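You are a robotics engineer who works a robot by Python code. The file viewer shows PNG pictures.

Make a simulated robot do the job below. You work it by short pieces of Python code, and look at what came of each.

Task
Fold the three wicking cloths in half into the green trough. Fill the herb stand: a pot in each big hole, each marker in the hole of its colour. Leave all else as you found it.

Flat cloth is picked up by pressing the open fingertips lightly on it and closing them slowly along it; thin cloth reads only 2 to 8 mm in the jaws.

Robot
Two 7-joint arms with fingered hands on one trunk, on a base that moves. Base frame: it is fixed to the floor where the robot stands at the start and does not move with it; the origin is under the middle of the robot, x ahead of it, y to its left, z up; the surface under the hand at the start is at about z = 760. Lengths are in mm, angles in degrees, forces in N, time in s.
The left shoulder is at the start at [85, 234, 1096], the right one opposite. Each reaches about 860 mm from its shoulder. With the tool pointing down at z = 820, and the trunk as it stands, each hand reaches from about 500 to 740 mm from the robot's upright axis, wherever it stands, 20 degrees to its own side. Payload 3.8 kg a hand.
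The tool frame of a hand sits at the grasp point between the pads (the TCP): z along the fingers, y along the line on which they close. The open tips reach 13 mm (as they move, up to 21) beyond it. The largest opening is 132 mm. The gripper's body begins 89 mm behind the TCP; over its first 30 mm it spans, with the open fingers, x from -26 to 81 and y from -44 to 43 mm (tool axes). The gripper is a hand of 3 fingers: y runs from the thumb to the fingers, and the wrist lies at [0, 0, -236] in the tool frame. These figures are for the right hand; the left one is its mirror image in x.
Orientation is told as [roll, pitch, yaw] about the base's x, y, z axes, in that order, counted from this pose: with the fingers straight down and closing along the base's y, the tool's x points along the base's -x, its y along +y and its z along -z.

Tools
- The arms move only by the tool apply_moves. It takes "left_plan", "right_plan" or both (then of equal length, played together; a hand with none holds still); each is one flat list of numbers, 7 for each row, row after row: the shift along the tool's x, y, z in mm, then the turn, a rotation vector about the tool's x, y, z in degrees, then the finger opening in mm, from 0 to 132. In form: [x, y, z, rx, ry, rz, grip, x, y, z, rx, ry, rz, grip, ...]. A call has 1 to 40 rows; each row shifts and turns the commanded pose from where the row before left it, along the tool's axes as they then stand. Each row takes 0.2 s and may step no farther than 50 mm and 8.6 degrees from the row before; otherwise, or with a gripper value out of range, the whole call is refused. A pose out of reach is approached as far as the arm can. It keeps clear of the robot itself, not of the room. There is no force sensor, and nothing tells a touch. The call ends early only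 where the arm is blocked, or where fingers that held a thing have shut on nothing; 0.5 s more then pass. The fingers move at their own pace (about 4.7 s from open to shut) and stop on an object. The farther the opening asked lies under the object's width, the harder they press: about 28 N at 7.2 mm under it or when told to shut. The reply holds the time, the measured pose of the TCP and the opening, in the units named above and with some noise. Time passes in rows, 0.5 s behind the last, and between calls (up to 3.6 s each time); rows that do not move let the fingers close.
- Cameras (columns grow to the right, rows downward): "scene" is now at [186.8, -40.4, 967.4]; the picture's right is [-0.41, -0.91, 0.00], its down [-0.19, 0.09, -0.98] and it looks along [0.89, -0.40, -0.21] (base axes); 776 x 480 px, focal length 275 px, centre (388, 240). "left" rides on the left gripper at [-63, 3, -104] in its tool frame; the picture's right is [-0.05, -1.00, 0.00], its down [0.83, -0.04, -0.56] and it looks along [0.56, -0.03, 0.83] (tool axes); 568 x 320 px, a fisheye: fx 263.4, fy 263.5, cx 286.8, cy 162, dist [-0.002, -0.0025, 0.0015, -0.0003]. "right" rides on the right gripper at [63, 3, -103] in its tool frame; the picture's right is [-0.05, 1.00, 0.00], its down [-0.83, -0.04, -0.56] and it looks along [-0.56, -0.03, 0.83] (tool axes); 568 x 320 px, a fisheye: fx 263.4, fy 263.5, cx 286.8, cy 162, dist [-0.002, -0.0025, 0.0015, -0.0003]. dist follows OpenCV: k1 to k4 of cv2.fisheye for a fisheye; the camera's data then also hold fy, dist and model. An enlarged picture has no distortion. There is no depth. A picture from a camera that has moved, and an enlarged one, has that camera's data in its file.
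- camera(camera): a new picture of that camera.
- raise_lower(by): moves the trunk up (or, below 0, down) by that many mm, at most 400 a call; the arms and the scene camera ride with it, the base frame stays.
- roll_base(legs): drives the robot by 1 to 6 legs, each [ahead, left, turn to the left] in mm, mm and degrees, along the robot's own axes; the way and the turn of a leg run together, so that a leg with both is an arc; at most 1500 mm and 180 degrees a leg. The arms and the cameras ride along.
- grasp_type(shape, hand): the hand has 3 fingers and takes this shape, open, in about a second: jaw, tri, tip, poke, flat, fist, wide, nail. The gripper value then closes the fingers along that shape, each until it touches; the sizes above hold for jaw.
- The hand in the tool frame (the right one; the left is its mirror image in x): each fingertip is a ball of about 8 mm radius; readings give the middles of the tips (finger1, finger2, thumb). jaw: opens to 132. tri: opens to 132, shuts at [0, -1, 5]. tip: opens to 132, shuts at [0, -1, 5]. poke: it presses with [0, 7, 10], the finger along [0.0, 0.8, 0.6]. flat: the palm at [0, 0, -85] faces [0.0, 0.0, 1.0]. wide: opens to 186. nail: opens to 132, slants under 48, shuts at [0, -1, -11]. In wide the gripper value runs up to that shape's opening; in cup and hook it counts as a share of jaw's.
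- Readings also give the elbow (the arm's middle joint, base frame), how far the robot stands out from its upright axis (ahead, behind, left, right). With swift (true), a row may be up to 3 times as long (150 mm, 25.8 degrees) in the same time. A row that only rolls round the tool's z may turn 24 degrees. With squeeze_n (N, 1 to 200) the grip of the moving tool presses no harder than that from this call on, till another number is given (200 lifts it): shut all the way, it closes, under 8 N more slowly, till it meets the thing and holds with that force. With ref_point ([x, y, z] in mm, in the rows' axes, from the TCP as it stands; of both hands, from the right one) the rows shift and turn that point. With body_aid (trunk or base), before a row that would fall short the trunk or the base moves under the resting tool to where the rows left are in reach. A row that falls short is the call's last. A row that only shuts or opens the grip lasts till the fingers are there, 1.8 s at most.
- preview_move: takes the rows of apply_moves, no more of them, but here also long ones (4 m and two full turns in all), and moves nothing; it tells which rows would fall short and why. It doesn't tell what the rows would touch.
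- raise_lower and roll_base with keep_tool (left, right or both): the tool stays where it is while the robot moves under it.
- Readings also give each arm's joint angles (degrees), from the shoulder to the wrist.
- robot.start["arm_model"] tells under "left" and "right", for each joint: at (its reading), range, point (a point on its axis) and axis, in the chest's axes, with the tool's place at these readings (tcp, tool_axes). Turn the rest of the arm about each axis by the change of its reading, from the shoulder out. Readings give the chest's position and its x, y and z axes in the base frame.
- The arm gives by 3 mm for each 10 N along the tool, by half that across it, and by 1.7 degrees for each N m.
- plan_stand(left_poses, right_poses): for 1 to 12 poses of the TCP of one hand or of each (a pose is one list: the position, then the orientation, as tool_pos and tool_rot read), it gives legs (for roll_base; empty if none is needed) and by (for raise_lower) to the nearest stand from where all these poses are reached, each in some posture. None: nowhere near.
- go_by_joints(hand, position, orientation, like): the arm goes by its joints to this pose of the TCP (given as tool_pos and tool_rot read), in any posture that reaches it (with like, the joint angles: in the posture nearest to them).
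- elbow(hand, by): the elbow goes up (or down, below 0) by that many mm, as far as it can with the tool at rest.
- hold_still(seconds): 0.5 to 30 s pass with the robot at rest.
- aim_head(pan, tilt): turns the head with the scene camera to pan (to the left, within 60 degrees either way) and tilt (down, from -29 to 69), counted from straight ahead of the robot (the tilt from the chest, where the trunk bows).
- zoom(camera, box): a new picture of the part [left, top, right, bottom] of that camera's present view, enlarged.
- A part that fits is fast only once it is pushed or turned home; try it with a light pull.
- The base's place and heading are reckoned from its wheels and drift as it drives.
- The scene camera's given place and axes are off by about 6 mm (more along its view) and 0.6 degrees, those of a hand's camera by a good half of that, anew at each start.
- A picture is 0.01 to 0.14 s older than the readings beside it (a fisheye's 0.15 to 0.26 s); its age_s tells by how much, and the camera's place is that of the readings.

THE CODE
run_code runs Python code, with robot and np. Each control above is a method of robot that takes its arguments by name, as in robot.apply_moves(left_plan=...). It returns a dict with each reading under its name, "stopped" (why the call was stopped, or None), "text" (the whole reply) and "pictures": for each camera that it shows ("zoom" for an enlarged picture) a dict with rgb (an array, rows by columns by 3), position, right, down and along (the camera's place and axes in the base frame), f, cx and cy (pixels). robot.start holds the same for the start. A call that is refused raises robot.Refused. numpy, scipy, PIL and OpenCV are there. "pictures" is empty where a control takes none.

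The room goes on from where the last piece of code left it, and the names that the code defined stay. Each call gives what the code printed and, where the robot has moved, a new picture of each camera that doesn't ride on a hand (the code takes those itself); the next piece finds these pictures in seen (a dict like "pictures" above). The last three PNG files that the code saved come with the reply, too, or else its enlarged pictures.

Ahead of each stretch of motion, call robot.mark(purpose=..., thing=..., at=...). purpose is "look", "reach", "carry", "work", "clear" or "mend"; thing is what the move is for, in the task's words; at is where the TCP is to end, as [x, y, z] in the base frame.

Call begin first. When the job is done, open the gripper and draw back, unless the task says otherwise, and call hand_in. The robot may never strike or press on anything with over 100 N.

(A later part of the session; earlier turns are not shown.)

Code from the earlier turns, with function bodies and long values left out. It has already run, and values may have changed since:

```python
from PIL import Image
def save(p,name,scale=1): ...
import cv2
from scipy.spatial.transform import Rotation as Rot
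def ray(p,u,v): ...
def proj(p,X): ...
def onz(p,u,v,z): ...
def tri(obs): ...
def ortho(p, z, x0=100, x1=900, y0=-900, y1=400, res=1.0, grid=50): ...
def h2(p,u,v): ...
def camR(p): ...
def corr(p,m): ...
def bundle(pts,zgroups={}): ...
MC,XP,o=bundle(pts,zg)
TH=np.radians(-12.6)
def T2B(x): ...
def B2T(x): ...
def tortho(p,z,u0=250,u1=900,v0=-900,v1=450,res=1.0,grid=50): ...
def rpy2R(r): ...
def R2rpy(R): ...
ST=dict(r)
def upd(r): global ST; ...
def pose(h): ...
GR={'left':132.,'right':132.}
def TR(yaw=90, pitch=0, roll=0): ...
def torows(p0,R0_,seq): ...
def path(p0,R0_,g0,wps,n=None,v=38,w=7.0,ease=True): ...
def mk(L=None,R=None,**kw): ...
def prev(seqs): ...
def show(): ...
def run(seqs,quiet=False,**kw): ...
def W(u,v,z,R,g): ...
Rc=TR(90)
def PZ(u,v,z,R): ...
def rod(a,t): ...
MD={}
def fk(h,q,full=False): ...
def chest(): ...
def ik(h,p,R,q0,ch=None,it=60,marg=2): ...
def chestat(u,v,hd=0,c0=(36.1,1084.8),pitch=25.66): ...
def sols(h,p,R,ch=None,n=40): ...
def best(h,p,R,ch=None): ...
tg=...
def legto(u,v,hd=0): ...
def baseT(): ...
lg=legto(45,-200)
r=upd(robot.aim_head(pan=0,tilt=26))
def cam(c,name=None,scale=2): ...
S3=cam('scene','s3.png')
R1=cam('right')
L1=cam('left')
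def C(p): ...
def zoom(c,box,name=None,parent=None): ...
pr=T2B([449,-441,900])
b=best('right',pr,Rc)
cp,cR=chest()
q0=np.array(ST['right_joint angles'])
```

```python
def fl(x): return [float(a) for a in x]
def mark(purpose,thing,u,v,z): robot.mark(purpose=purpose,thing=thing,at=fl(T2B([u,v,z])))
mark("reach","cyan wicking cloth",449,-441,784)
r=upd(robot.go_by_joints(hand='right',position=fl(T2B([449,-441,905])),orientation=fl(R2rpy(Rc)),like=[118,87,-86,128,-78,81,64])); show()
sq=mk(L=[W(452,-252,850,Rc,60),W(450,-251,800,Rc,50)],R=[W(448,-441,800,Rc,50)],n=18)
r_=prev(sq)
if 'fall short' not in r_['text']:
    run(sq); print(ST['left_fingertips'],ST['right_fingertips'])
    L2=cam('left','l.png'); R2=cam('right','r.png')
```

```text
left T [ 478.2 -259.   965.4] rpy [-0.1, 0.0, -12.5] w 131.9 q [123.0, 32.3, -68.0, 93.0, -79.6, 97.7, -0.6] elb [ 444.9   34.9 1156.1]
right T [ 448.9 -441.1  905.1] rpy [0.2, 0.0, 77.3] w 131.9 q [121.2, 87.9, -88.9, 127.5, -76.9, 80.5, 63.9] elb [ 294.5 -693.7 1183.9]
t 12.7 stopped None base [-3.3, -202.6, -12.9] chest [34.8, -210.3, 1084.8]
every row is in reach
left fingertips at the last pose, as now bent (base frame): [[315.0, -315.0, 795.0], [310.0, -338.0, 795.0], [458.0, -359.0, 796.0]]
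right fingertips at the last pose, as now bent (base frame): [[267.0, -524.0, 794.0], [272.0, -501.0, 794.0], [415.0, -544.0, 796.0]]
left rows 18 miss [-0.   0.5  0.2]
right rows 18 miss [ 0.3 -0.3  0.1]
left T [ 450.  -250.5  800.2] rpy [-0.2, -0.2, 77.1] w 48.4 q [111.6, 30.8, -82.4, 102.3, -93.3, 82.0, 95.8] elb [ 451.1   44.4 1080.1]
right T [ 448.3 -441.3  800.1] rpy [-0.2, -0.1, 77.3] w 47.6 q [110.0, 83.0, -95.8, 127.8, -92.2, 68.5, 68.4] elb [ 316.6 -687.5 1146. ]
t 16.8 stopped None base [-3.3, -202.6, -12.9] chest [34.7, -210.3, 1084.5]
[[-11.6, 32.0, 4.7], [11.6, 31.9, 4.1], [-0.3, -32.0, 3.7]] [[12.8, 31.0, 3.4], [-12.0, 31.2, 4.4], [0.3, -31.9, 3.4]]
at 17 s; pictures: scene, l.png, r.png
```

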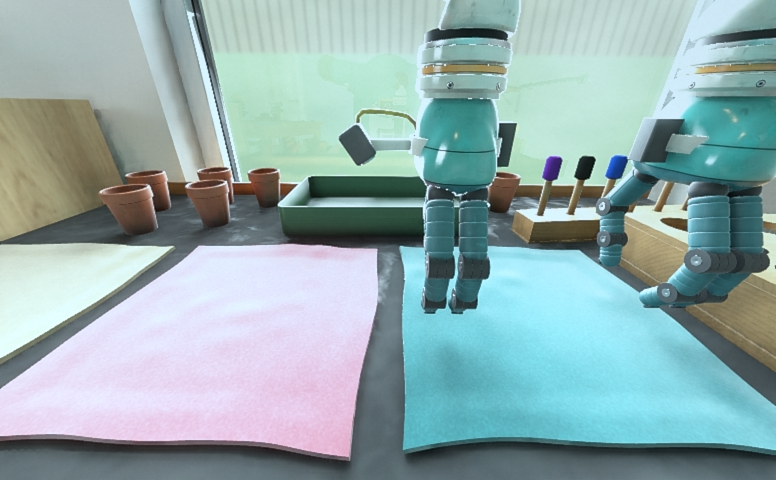

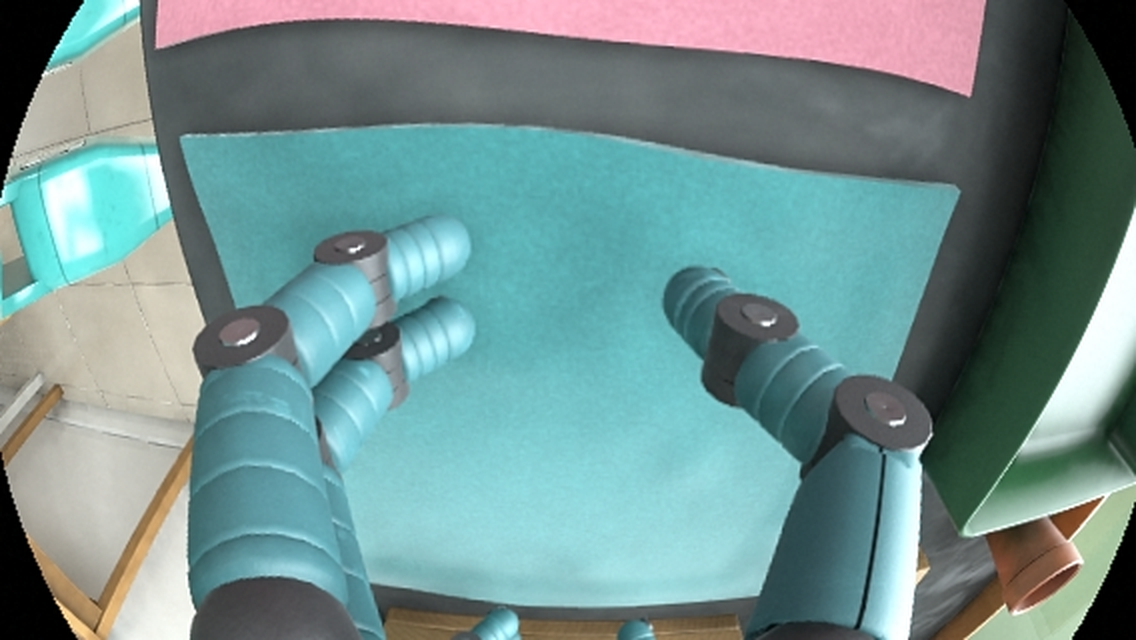

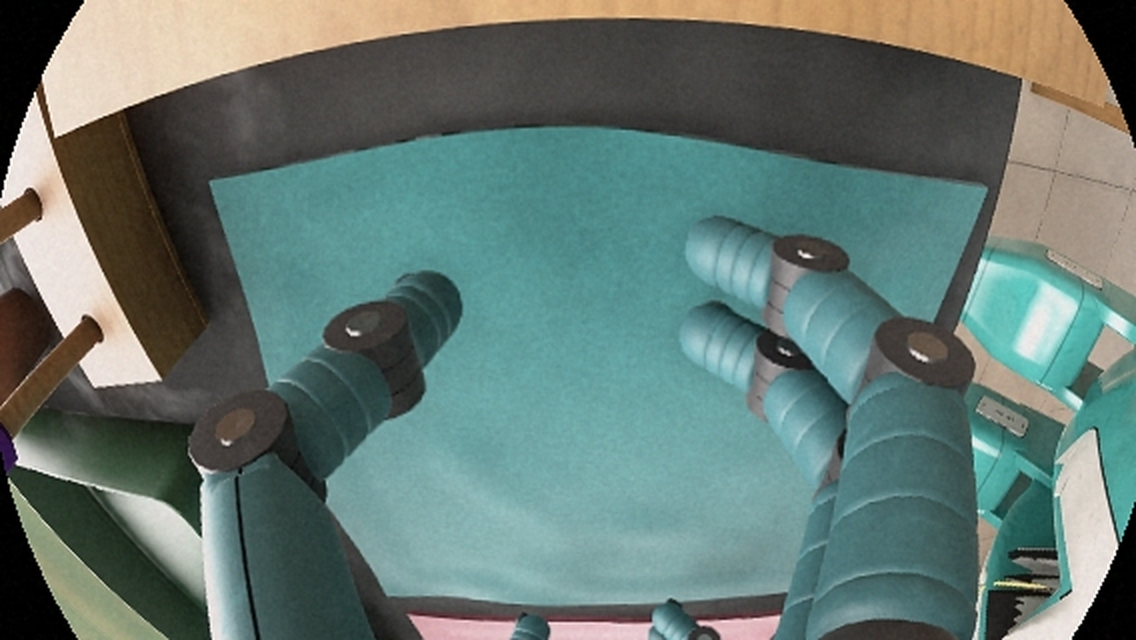

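```python
for nm,p,cs in (('L',L2,[(181,136),(960,188),(156,47),(972,96)]),('R',R2,[(987,187),(209,182)])):
    for z in (762,765,768):
        q=[B2T(onz(C(p),u/2-.25,v/2-.25,z)) for u,v in cs]; print(nm,z,q,'len',round(np.linalg.norm(q[0]-q[1]),1),'mid',(q[0]+q[1])/2)
def tips(h):
    p,R=pose(h); return [p+R@np.array(t) for t in ST[h+'_fingertips']]
def overlay(p,X,scale=2,col=(255,0,0),rad=None):
    im=np.array(Image.fromarray(p['rgb']).resize((p['rgb'].shape[1]*scale,p['rgb'].shape[0]*scale),Image.LANCZOS))
    for x in X:
        uv=proj(C(p),x)
        if np.isnan(uv).any(): continue
        c=tuple(int(round(a)) for a in (uv+0.5)*scale-0.5); cv2.circle(im,c,2,col,-1)
        if rad: cv2.circle(im,c,int(rad*p['f']*scale/np.linalg.norm(x-p['position'])),col,1)
    return im
Image.fromarray(np.vstack([overlay(L2,tips('left')+tips('right'),rad=8),overlay(R2,tips('left')+tips('right'),rad=8)])).save('a.png')
S4=cam('scene'); z_=zoom('scene',[380,170,776,400]); Image.fromarray(overlay(z_,tips('left')+tips('right'),rad=8)).save('b.png')
```

```text
L 762 [array([ 323.1, -215.5,  762. ]), array([ 578.7, -223.6,  762. ]), array([ 317.4, -184.5,  762. ]), array([ 573.9, -191.9,  762. ])] len 255.8 mid [ 450.9 -219.5  762. ]
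L 765 [array([ 325.7, -214.9,  765. ]), array([ 575.9, -222.9,  765. ]), array([ 320.2, -184.6,  765. ]), array([ 571.1, -191.9,  765. ])] len 250.3 mid [ 450.8 -218.9  765. ]
L 768 [array([ 328.4, -214.4,  768. ]), array([ 573.1, -222.2,  768. ]), array([ 322.9, -184.7,  768. ]), array([ 568.4, -191.9,  768. ])] len 244.8 mid [ 450.7 -218.3  768. ]
R 762 [array([ 305.8, -456.1,  762. ]), array([ 569.4, -467.2,  762. ])] len 263.8 mid [ 437.6 -461.7  762. ]
R 765 [array([ 308.7, -457.1,  765. ]), array([ 566.7, -467.9,  765. ])] len 258.3 mid [ 437.7 -462.5  765. ]
R 768 [array([ 311.7, -458. ,  768. ]), array([ 564.1, -468.6,  768. ])] len 252.7 mid [ 437.9 -463.3  768. ]
at 17 s; pictures: a.png, b.png
```

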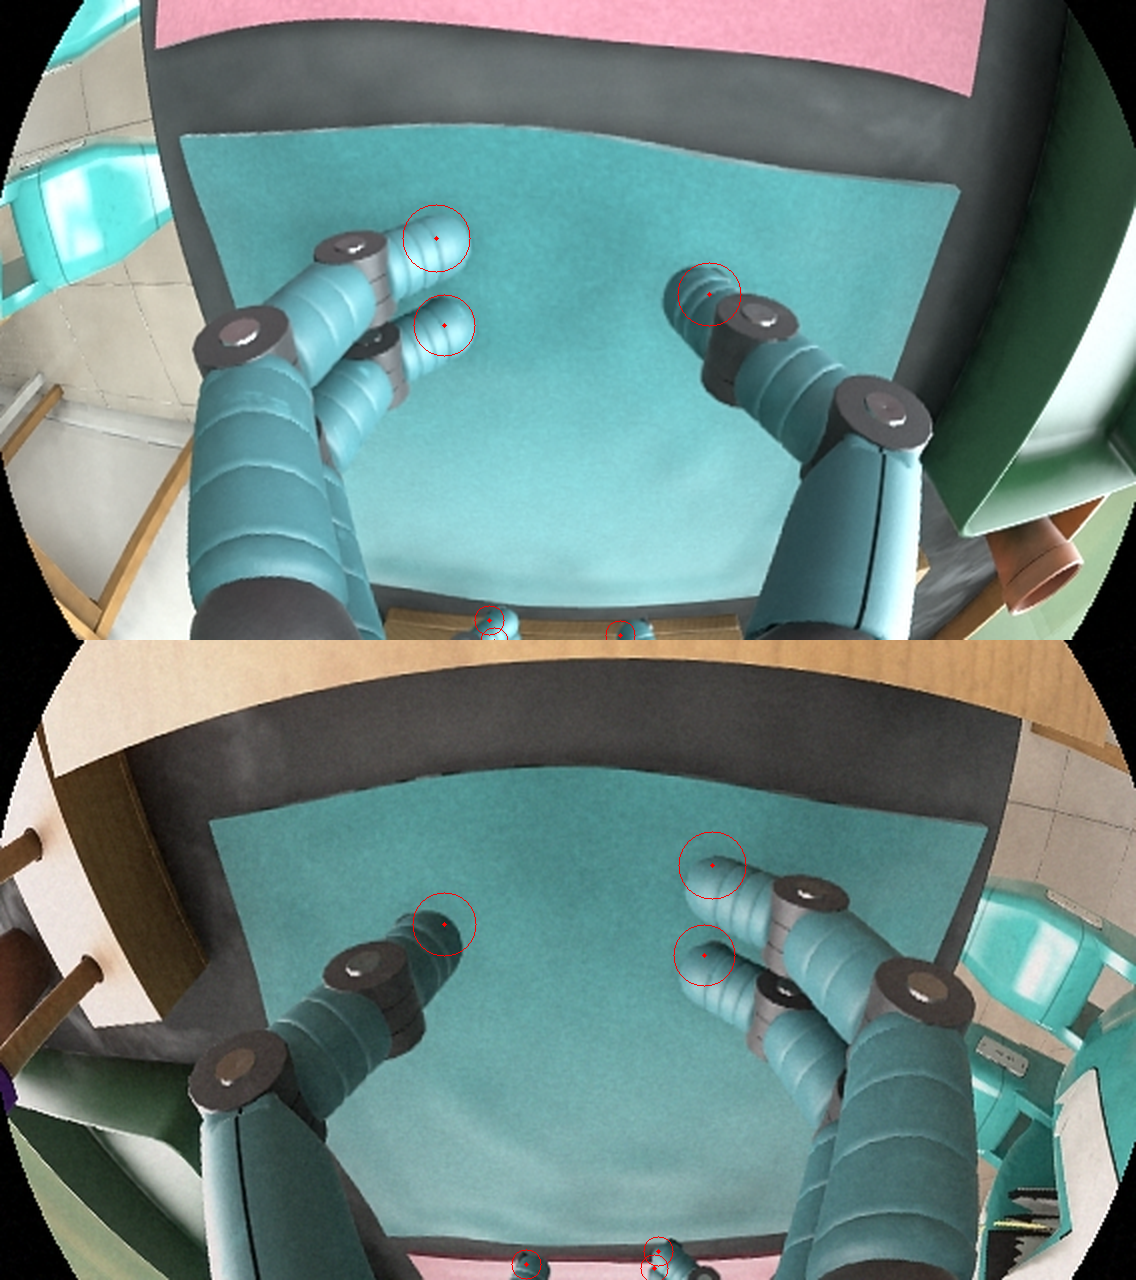

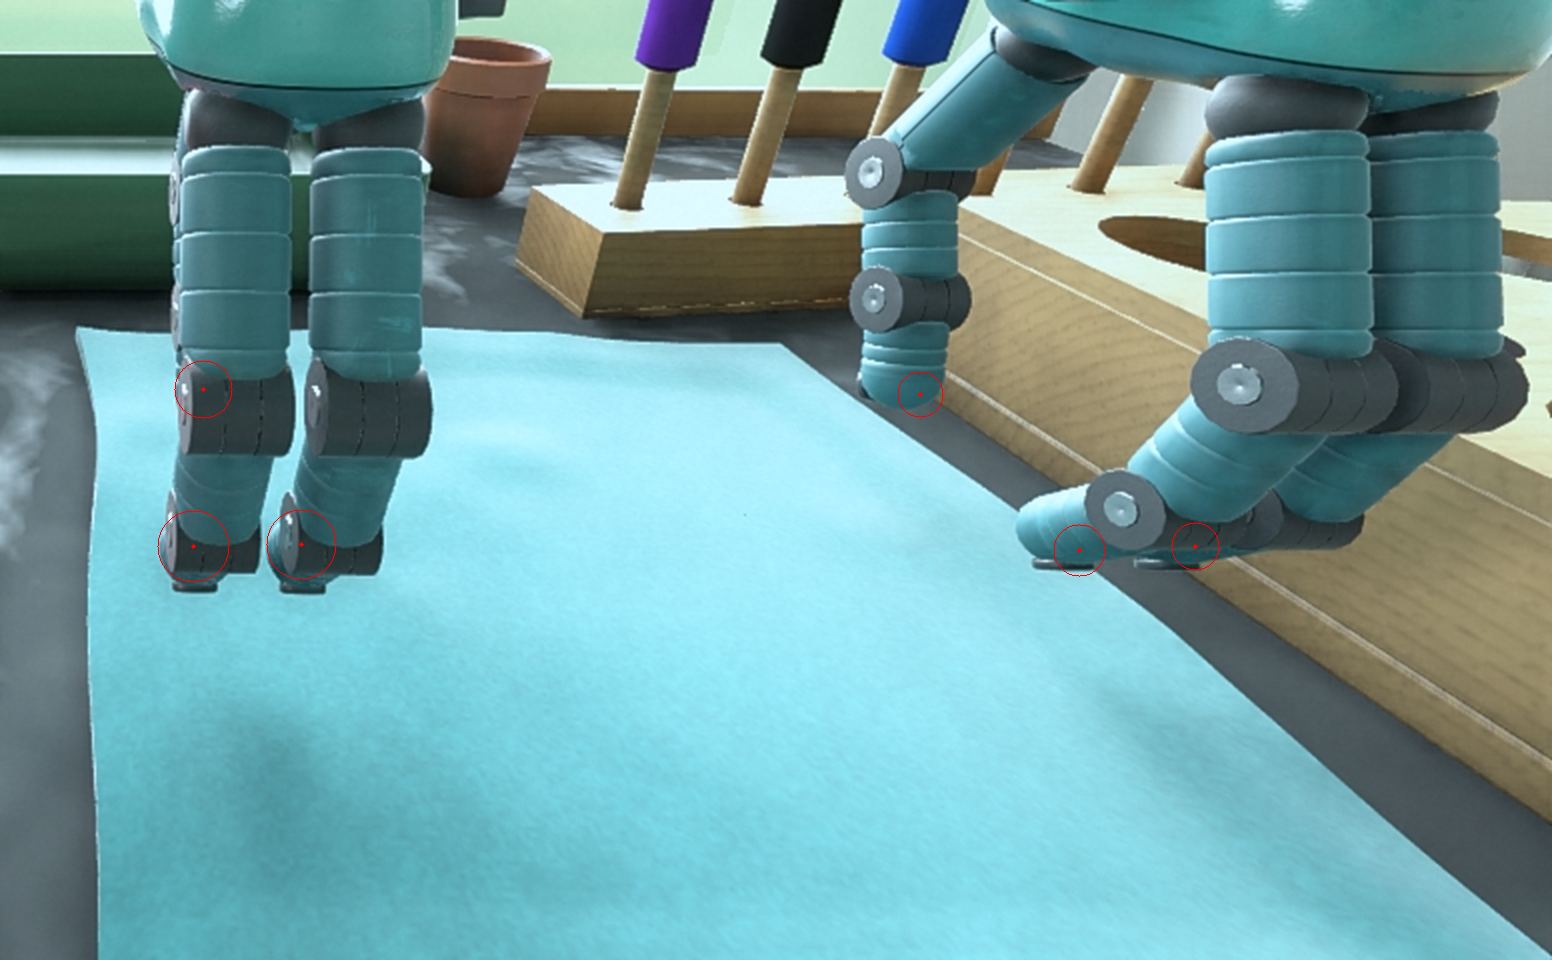

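```python
MC['left']=np.zeros(6); MC['right']=np.zeros(6)
def edgefit(p,a,b,L=250.7,z0=765,sc=2):
    f=lambda z:[B2T(onz(C(p),u/sc-.5+.5/sc,v/sc-.5+.5/sc,z)) for u,v in (a,b)]
    l=lambda z:np.linalg.norm(f(z)[0]-f(z)[1])
    z=z0+(L-l(z0))/(l(z0+1)-l(z0)); q=f(z); return q[0],q[1],(q[0]+q[1])/2
print(edgefit(L2,(181,136),(960,188))); print(edgefit(L2,(156,47),(972,96))); print(edgefit(R2,(987,187),(209,182)))
Image.fromarray(np.hstack([tortho(C(L2),765,u0=280,u1=640,v0=-520,v1=-150,res=0.5),tortho(C(R2),767,u0=280,u1=640,v0=-520,v1=-150,res=0.5)])).save('a.png')
```

```text
(array([ 324.5, -214. ,  766.2]), array([ 575.2, -220. ,  766.2]), array([ 449.8, -217. ,  766.2]))
(array([ 319.2, -183.5,  766.6]), array([ 569.8, -189.2,  766.6]), array([ 444.5, -186.4,  766.6]))
(array([ 310.4, -461.3,  768.4]), array([ 560.8, -473.6,  768.4]), array([ 435.6, -467.4,  768.4]))
at 17 s; pictures: a.png
```

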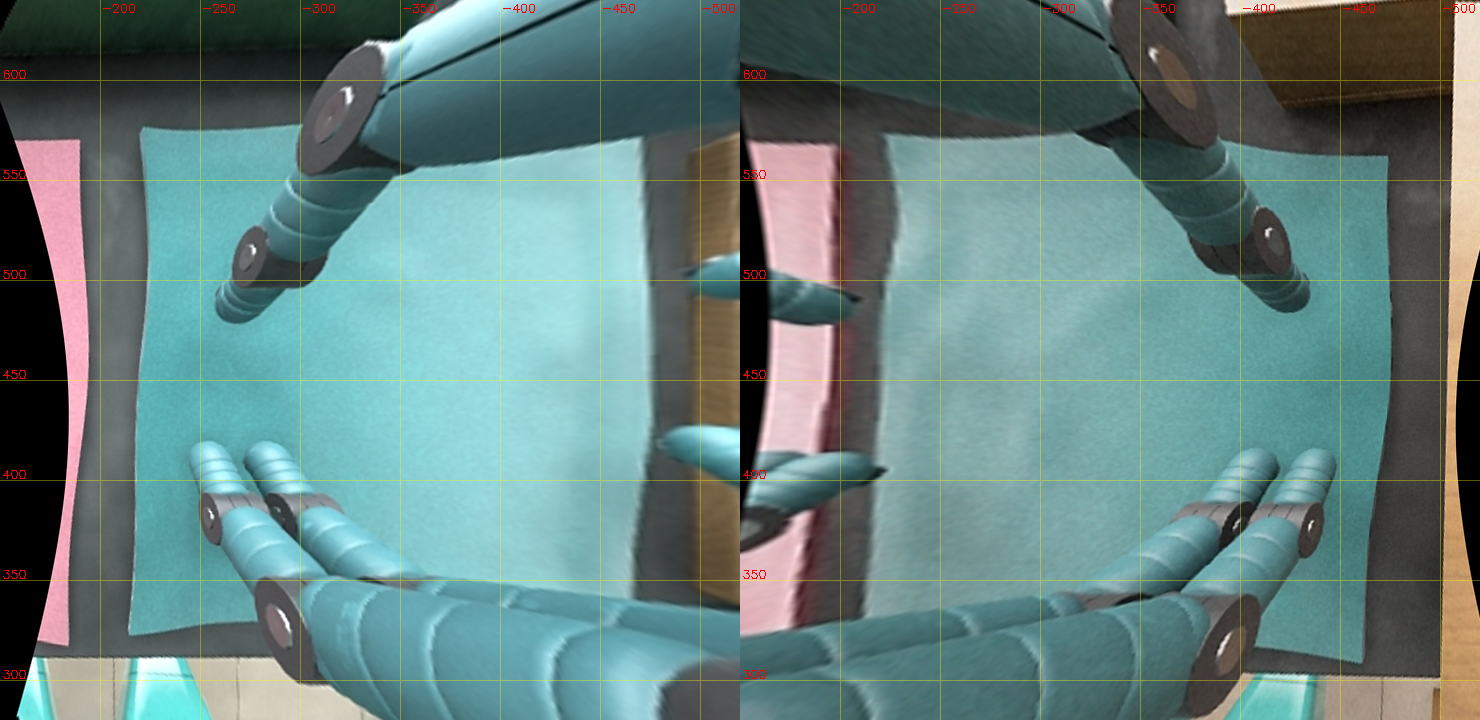

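```python
sq=mk(L=[W(450,-250,783,Rc,50),W(450,-250,776,Rc,50)],R=[W(437.5,-444,785,Rc,50),W(437.5,-444,777.5,Rc,50)],n=5)
run(sq); print(ST['left_fingertips'],ST['right_fingertips'])
L3=cam('left'); R3=cam('right')
save(dict(rgb=np.vstack([L3['rgb'],R3['rgb']])),'a.png',2)
z_=zoom('scene',[380,220,776,420],'b.png')
```

```text
left rows 5 miss [ 0.2 -0.5  1.3]
right rows 5 miss [ 0.7 -0.1 -0.3]
left T [ 450.2 -250.5  777.3] rpy [0.3, 0.1, 77.6] w 49.3 q [109.3, 30.0, -83.7, 101.1, -95.3, 80.3, 95.7] elb [ 450.1   44.3 1065.9]
right T [ 438.2 -444.1  777.2] rpy [-0.2, -0.1, 77.7] w 50.5 q [106.9, 82.7, -96.9, 128.8, -96.3, 66.2, 69.8] elb [ 316.9 -689.5 1135.1]
t 18.3 stopped None base [-3.3, -202.6, -12.9] chest [34.5, -210.2, 1084.5]
[[-12.4, 33.2, 5.0], [12.2, 33.3, 5.5], [0.3, -34.1, 4.4]] [[11.3, 32.8, 4.9], [-12.0, 33.3, 5.1], [-0.4, -34.4, 4.8]]
at 18 s; pictures: scene, a.png, b.png
```

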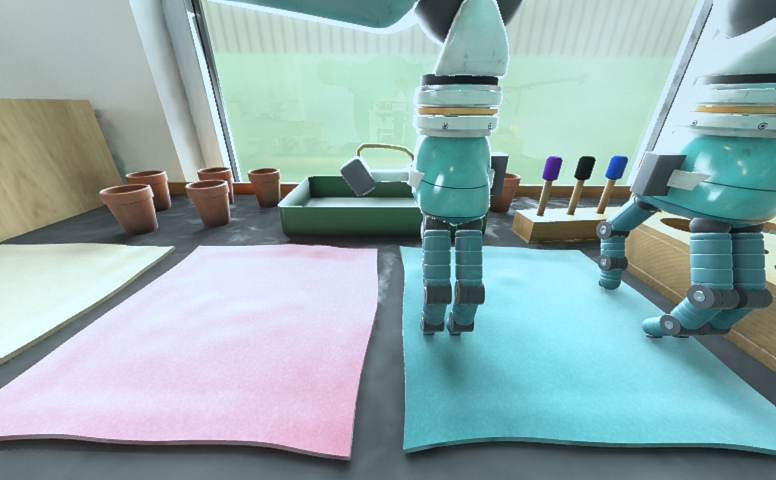

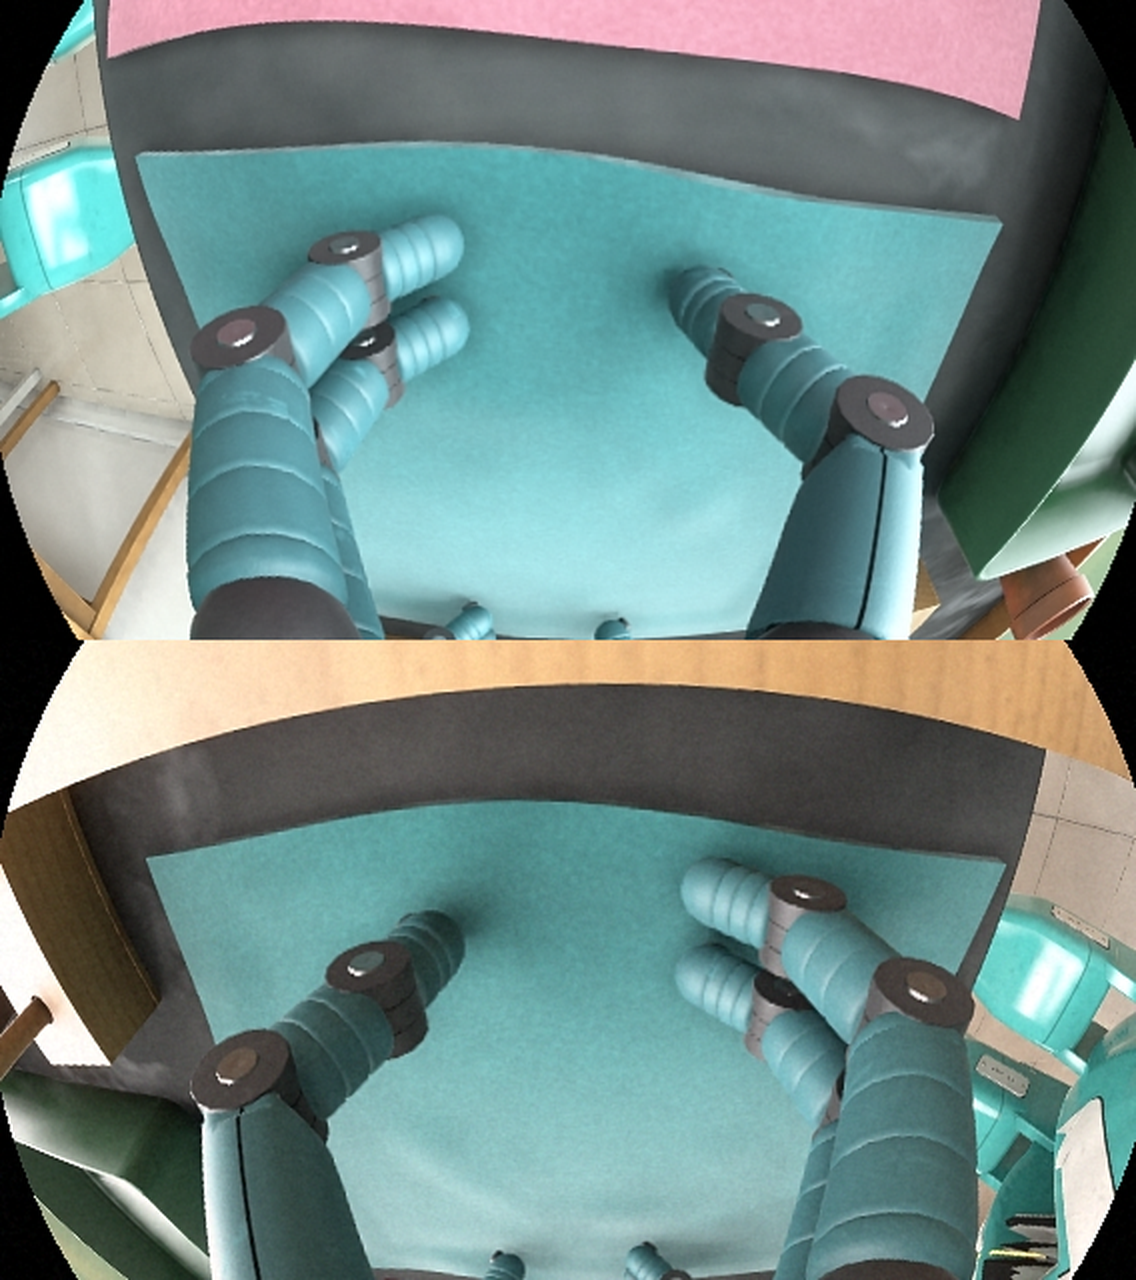

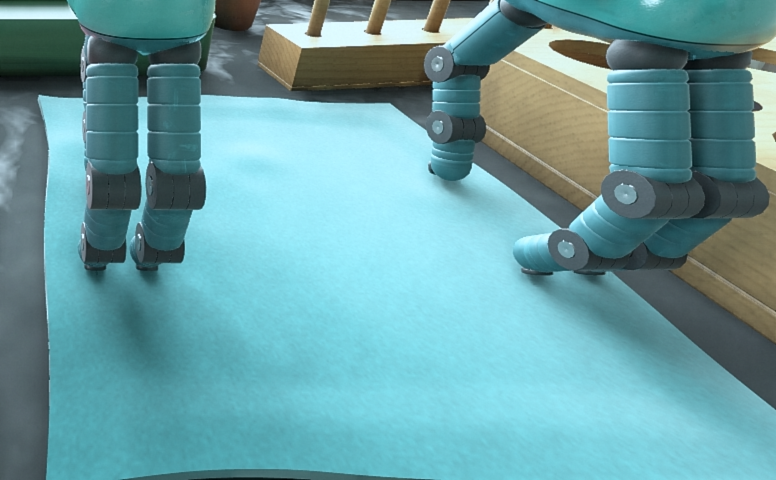

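```python
z0={h:pose(h)[0][2] for h in GR}
r=upd(robot.apply_moves(left_plan=[0,0,1.2,0,0,0,50],right_plan=[0,0,3,0,0,0,50]))
show(); print({h:pose(h)[0][2]-z0[h] for h in GR}); print(ST['left_fingertips'],ST['right_fingertips'])
L3=cam('left'); R3=cam('right')
save(dict(rgb=np.vstack([L3['rgb'],R3['rgb']])),'a.png',2)
z_=zoom('scene',[380,220,776,420],'b.png')
```

```text
left T [ 450.2 -250.5  777.1] rpy [0.2, 0.1, 77.6] w 49.9 q [109.3, 30.0, -83.7, 101.1, -95.3, 80.3, 95.6] elb [ 450.1   44.3 1065.9]
right T [ 437.6 -443.9  775.4] rpy [-0.2, -0.1, 77.7] w 50.5 q [106.6, 82.5, -97.0, 128.8, -96.6, 66.1, 69.9] elb [ 318.  -689.3 1133.9]
t 19.0 stopped None base [-3.3, -202.6, -12.9] chest [34.4, -210.1, 1084.6]
{'left': np.float64(-0.1999999999999318), 'right': np.float64(-1.8000000000000682)}
[[-12.4, 33.2, 5.0], [12.2, 33.3, 5.5], [0.3, -34.1, 4.4]] [[11.3, 32.8, 4.9], [-11.9, 32.5, 4.2], [-0.4, -34.4, 4.8]]
at 19 s; pictures: scene, a.png, b.png
```

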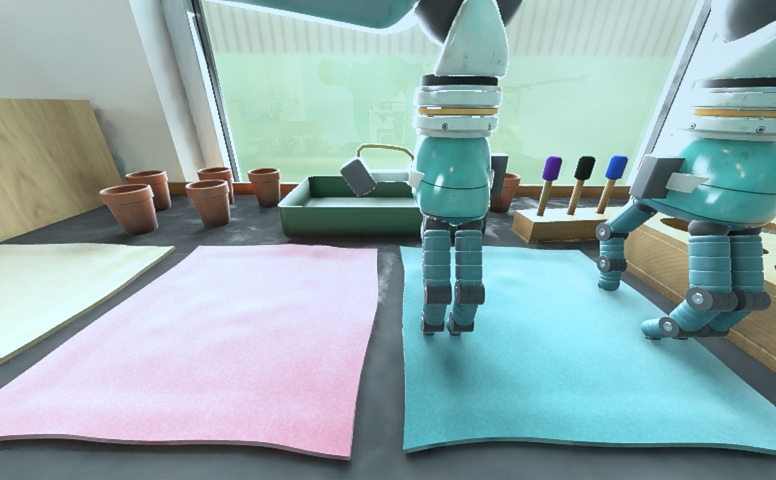

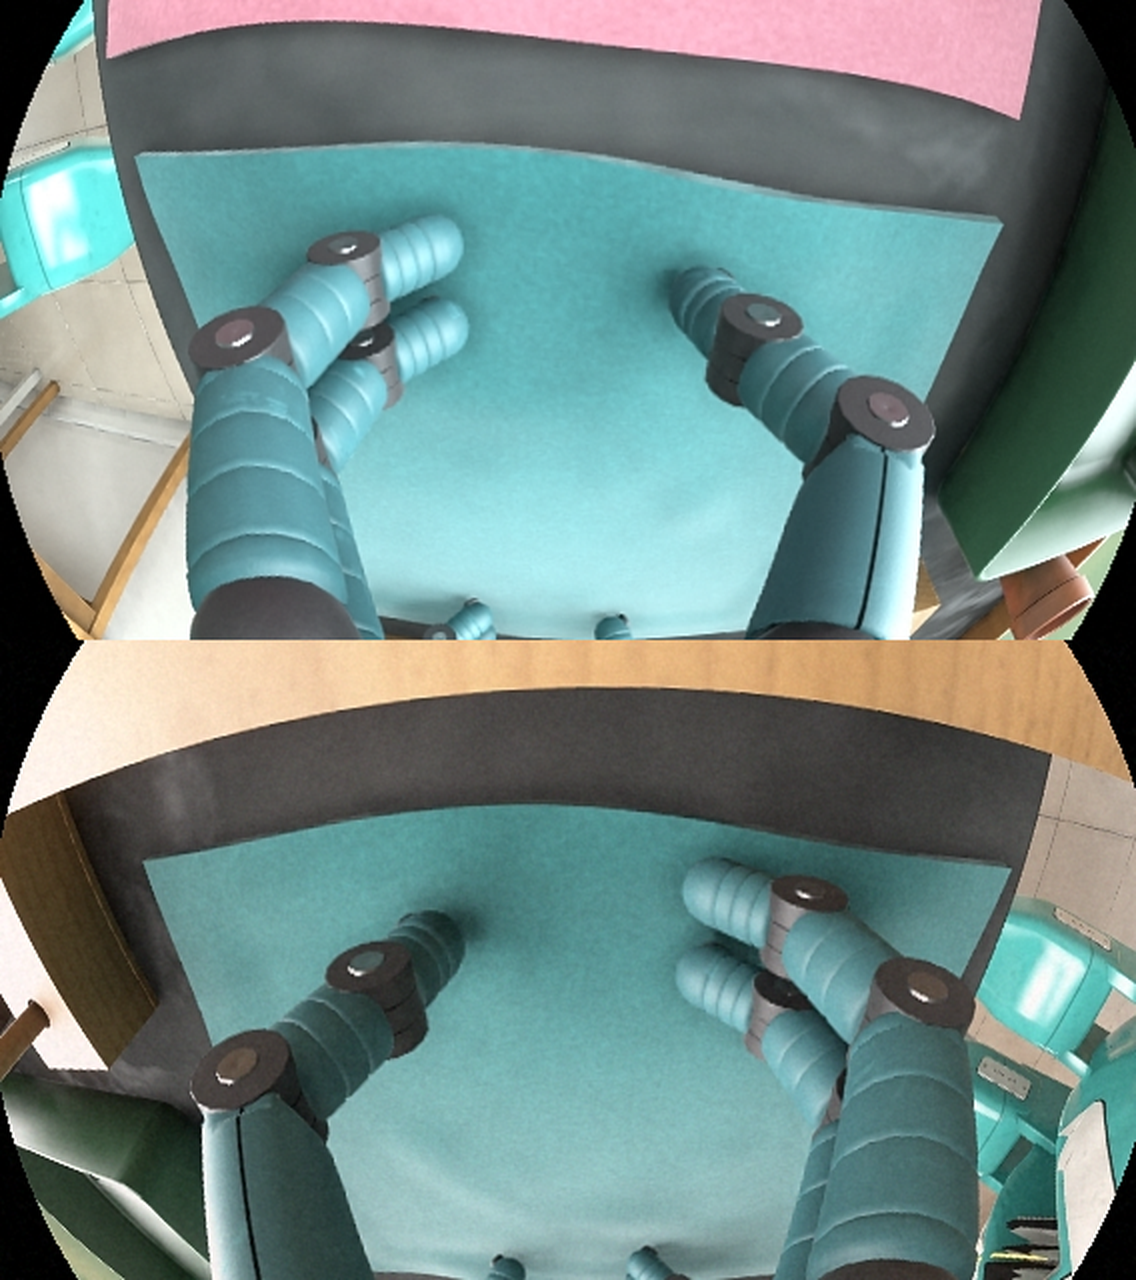

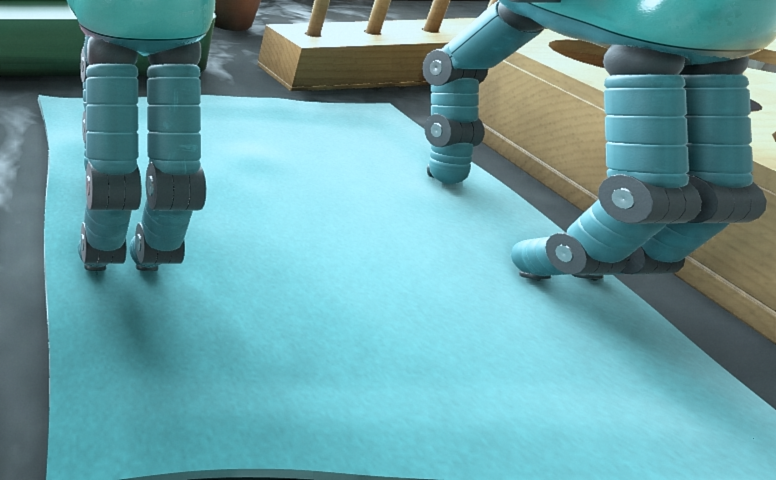

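```python
mark("work","cyan wicking cloth",450,-250,776)
lp=[0,0,0.5,0,0,0,46]; rp=[0,0,2,0,0,0,46]
for g in (42,38,34,30,26,22,18,13,0):
    lp+=[0,0,0,0,0,0,g]; rp+=[0,0,0,0,0,0,g]
r=upd(robot.apply_moves(left_plan=lp,right_plan=rp)); GR['left']=GR['right']=0
show(); print(ST['left_fingertips'],ST['right_fingertips'])
def look2():
    global LL,RR
    LL=cam('left'); RR=cam('right'); save(dict(rgb=np.vstack([LL['rgb'],RR['rgb']])),'a.png',2)
look2()
z_=zoom('scene',[380,220,776,460],'b.png')
```

```text
left T [ 450.9 -250.8  776.2] rpy [0.1, 0.1, 77.6] w 16.8 q [109.3, 30.0, -83.8, 101.1, -95.5, 80.2, 95.7] elb [ 450.1   44.1 1064.9]
right T [ 440.8 -443.5  775.7] rpy [-0.1, -0.1, 77.7] w 44.9 q [106.7, 82.3, -96.7, 128.2, -96.1, 66.3, 69.5] elb [ 319.  -689.1 1134.1]
t 20.6 stopped stopped in row 3 (right hand): the held thing left the tool; the commanded pose is now the measured one base [-3.3, -202.6, -12.9] chest [34.8, -210.2, 1084.5]
[[-12.5, 12.9, 2.8], [11.4, 12.6, 2.8], [-0.3, -12.6, 2.5]] [[12.0, 32.2, 5.9], [-11.6, 30.9, 6.3], [0.4, -33.2, 5.3]]
at 21 s; pictures: scene, a.png, b.png
```

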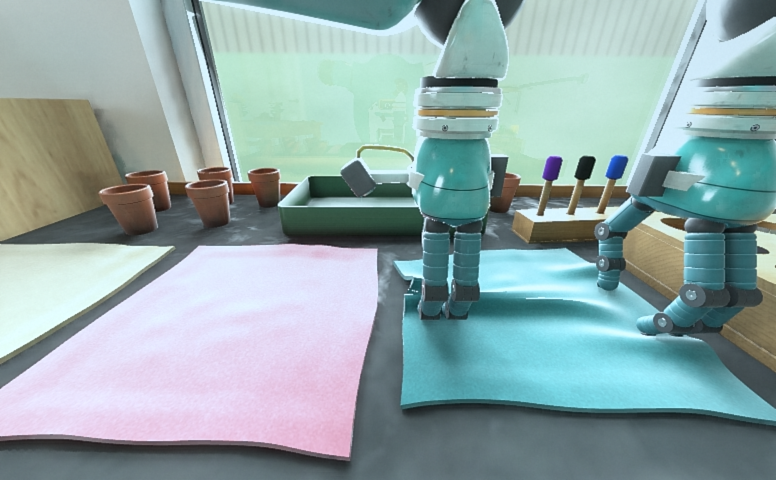

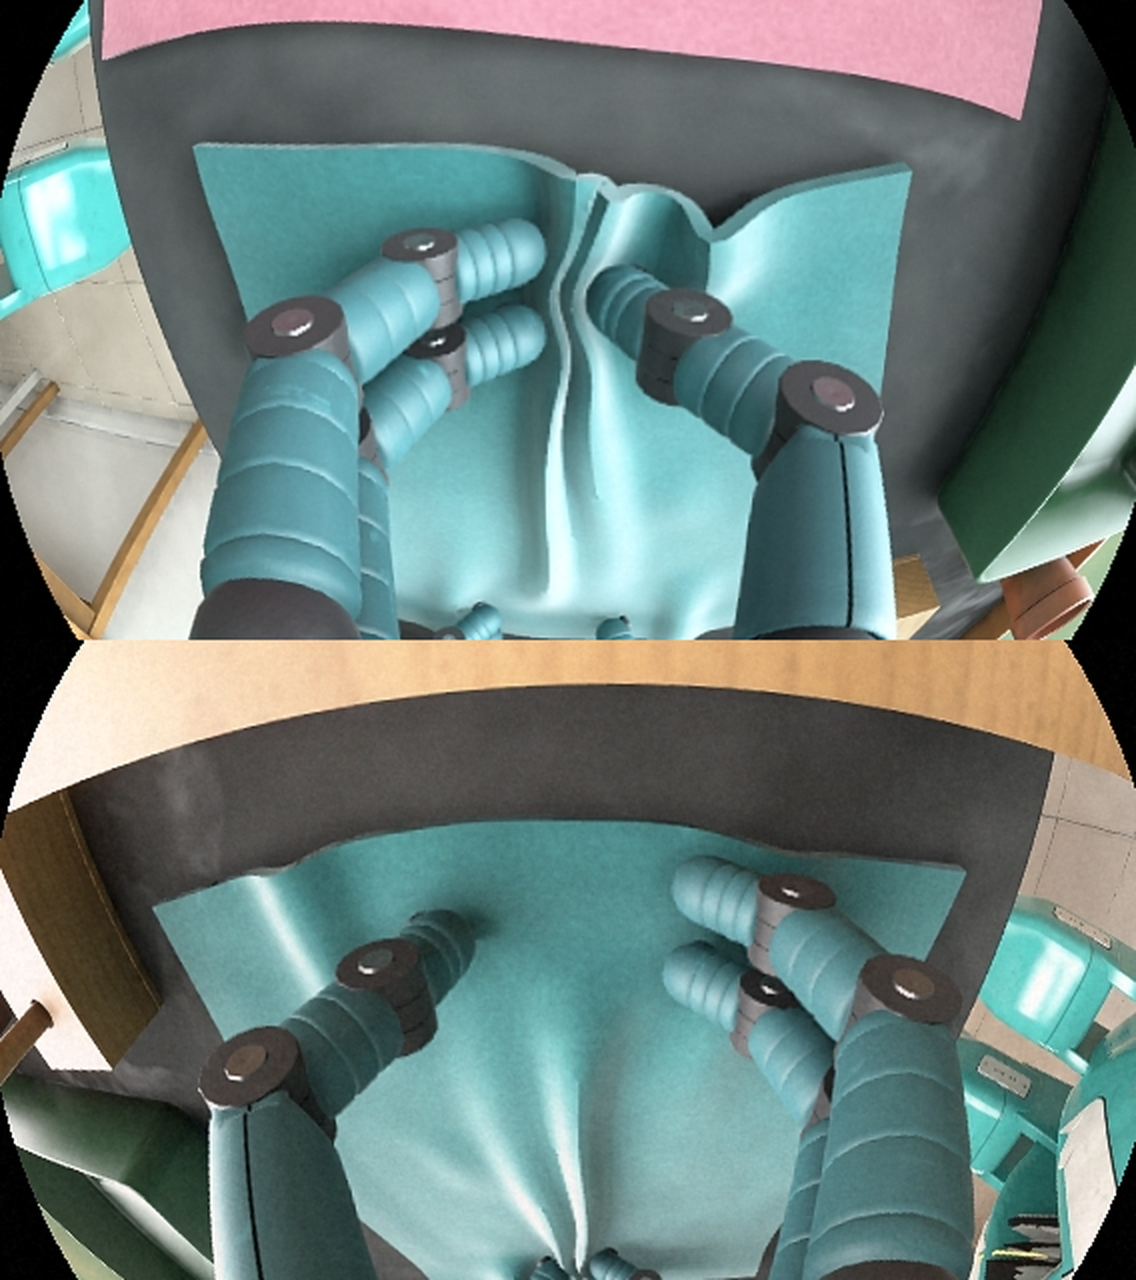

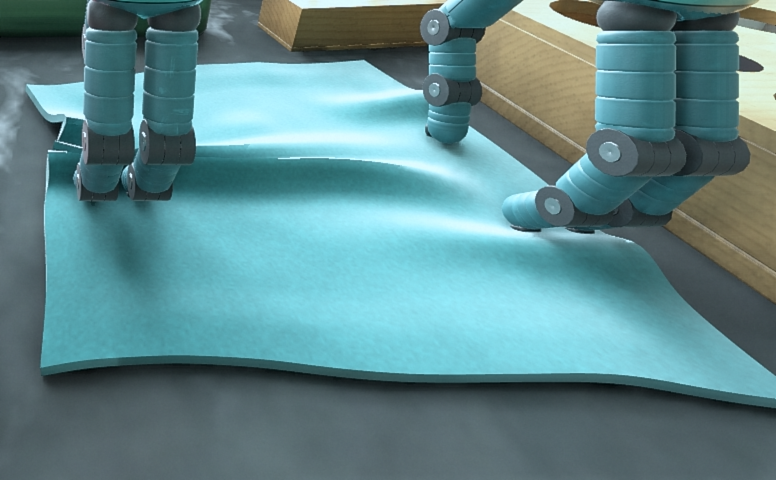

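```python
r=upd(robot.apply_moves(left_plan=[0,0,0,0,0,0,0]*3,right_plan=[0,0,2,0,0,0,45]+[0,0,0,0,0,0,0]*2))
show(); print(ST['left_fingertips'],ST['right_fingertips'])
look2()
z_=zoom('scene',[380,220,776,460],'b.png')
```

```text
left T [ 449.7 -250.7  776. ] rpy [0.2, 0.1, 77.6] w 12.2 q [109.3, 29.9, -83.9, 101.1, -95.5, 80.2, 95.7] elb [ 450.1   44.1 1064.9]
right T [ 437.9 -443.7  773.6] rpy [0.3, -0.1, 77.7] w 12.2 q [106.4, 82.2, -96.9, 128.3, -96.2, 66.2, 69.5] elb [ 318.9 -689.  1133. ]
t 23.5 stopped None base [-3.3, -202.6, -12.9] chest [34.2, -210.1, 1084.5]
[[-12.5, 9.5, 2.8], [11.9, 9.1, 2.6], [0.1, -8.8, 1.2]] [[11.6, 21.9, 4.4], [-12.0, 21.4, 3.6], [-0.5, 5.5, -1.4]]
at 24 s; pictures: scene, a.png, b.png
```

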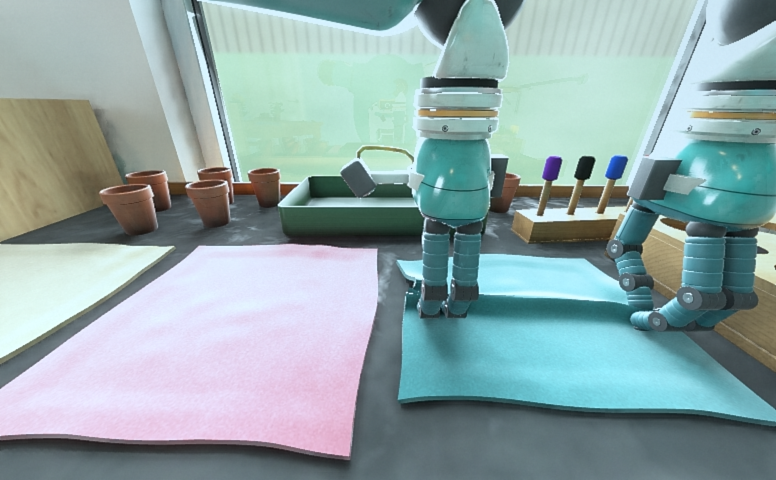

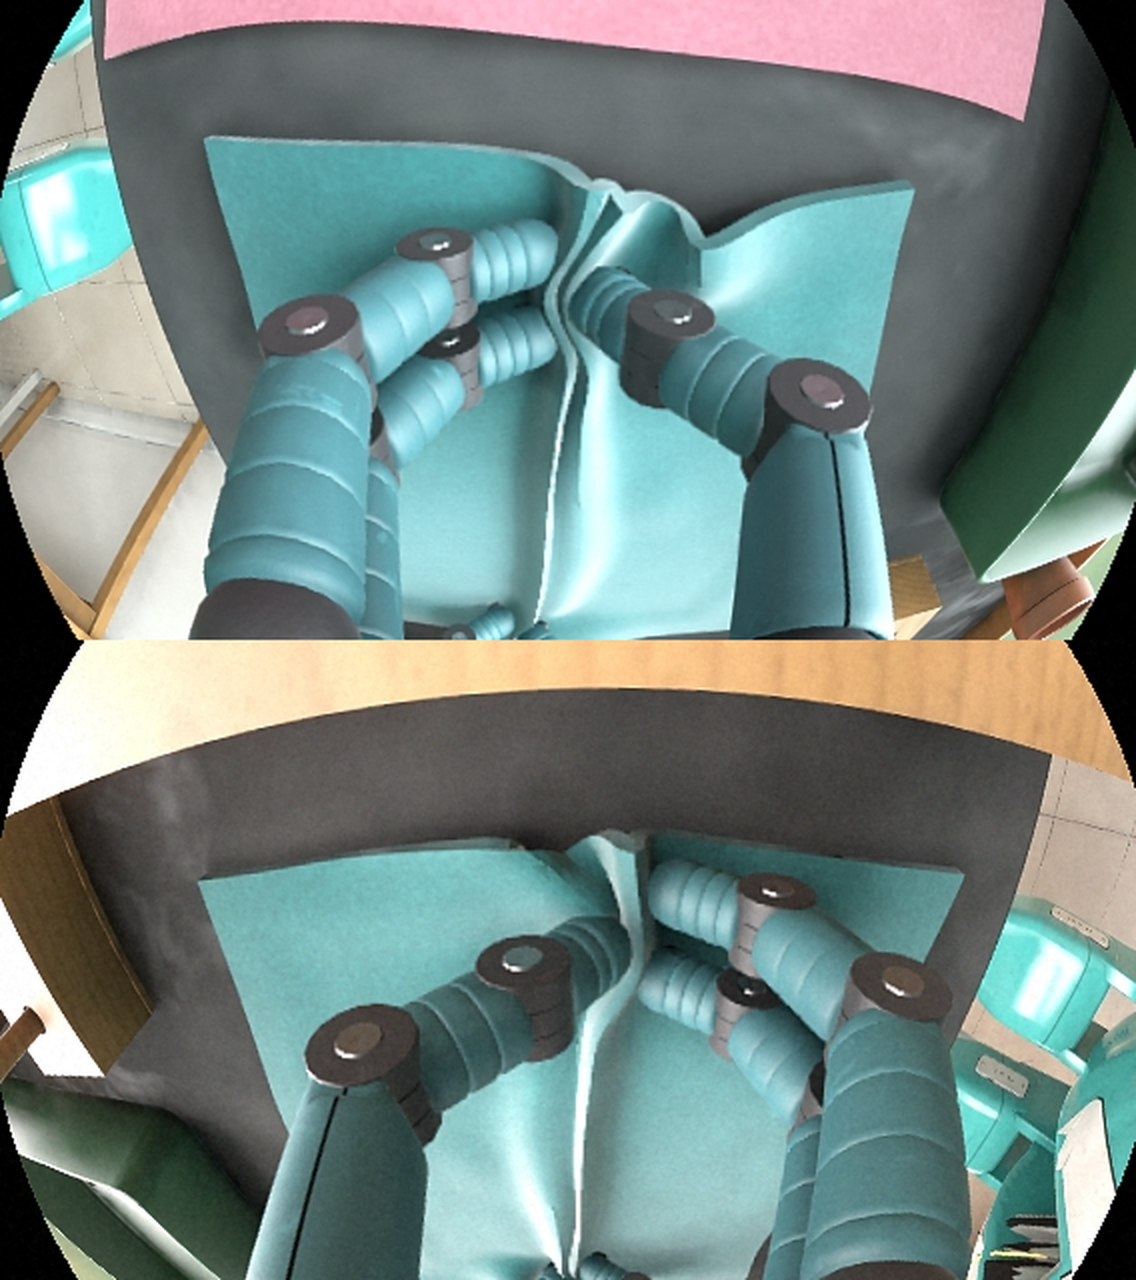

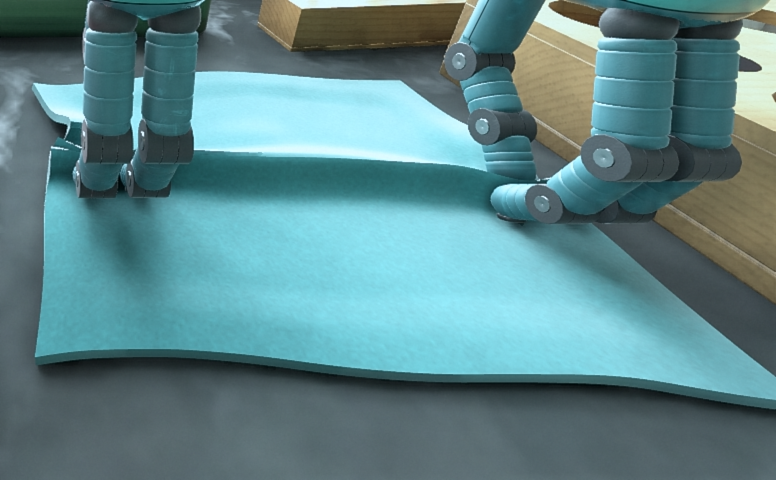

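```python
print([B2T(onz(C(LL),u/2,v/2,766)) for u,v in ((206,140),(913,188))],[B2T(onz(C(RR),u/2,v/2,767)) for u,v in ((963,233),(200,240))])
mark("work","cyan wicking cloth",470,-240,905)
sq=mk(L=[W(450,-250,820,Rc,0),W(470,-240,905,Rc,0)],R=[W(442,-444,820,Rc,0),W(472,-434,905,Rc,0)],v=16)
run(sq); print(ST['left_fingertips'],ST['right_fingertips'])
look2()
S=cam('scene','b.png')
```

```text
[array([ 353.6, -212.8,  766. ]), array([ 535.1, -216.7,  766. ])] [array([ 328.7, -457.8,  767. ]), array([ 537.9, -465.5,  767. ])]
left rows 11 miss [ 1.1 -0.7 -0.8]
right rows 11 miss [ 0.2  0.1 -1.4]
left T [ 471.1 -240.7  904.2] rpy [0.2, 0.2, 77.5] w 12.2 q [119.1, 35.5, -74.3, 100.1, -82.6, 90.2, 91.2] elb [ 448.1   58.2 1135.1]
right T [ 472.2 -433.9  903.6] rpy [-0.4, -0.1, 77.4] w 11.6 q [120.6, 84.6, -88.5, 123.1, -77.6, 80.4, 62.8] elb [ 309.6 -683.  1182.1]
t 26.1 stopped None base [-3.3, -202.6, -12.9] chest [34.7, -210.3, 1084.6]
[[-12.2, 9.0, 3.5], [11.9, 9.1, 2.6], [0.1, -8.8, 1.2]] [[11.9, 21.5, 4.3], [-12.0, 21.4, 3.6], [-0.5, 5.5, -1.4]]
at 28 s; pictures: scene, a.png, b.png
```

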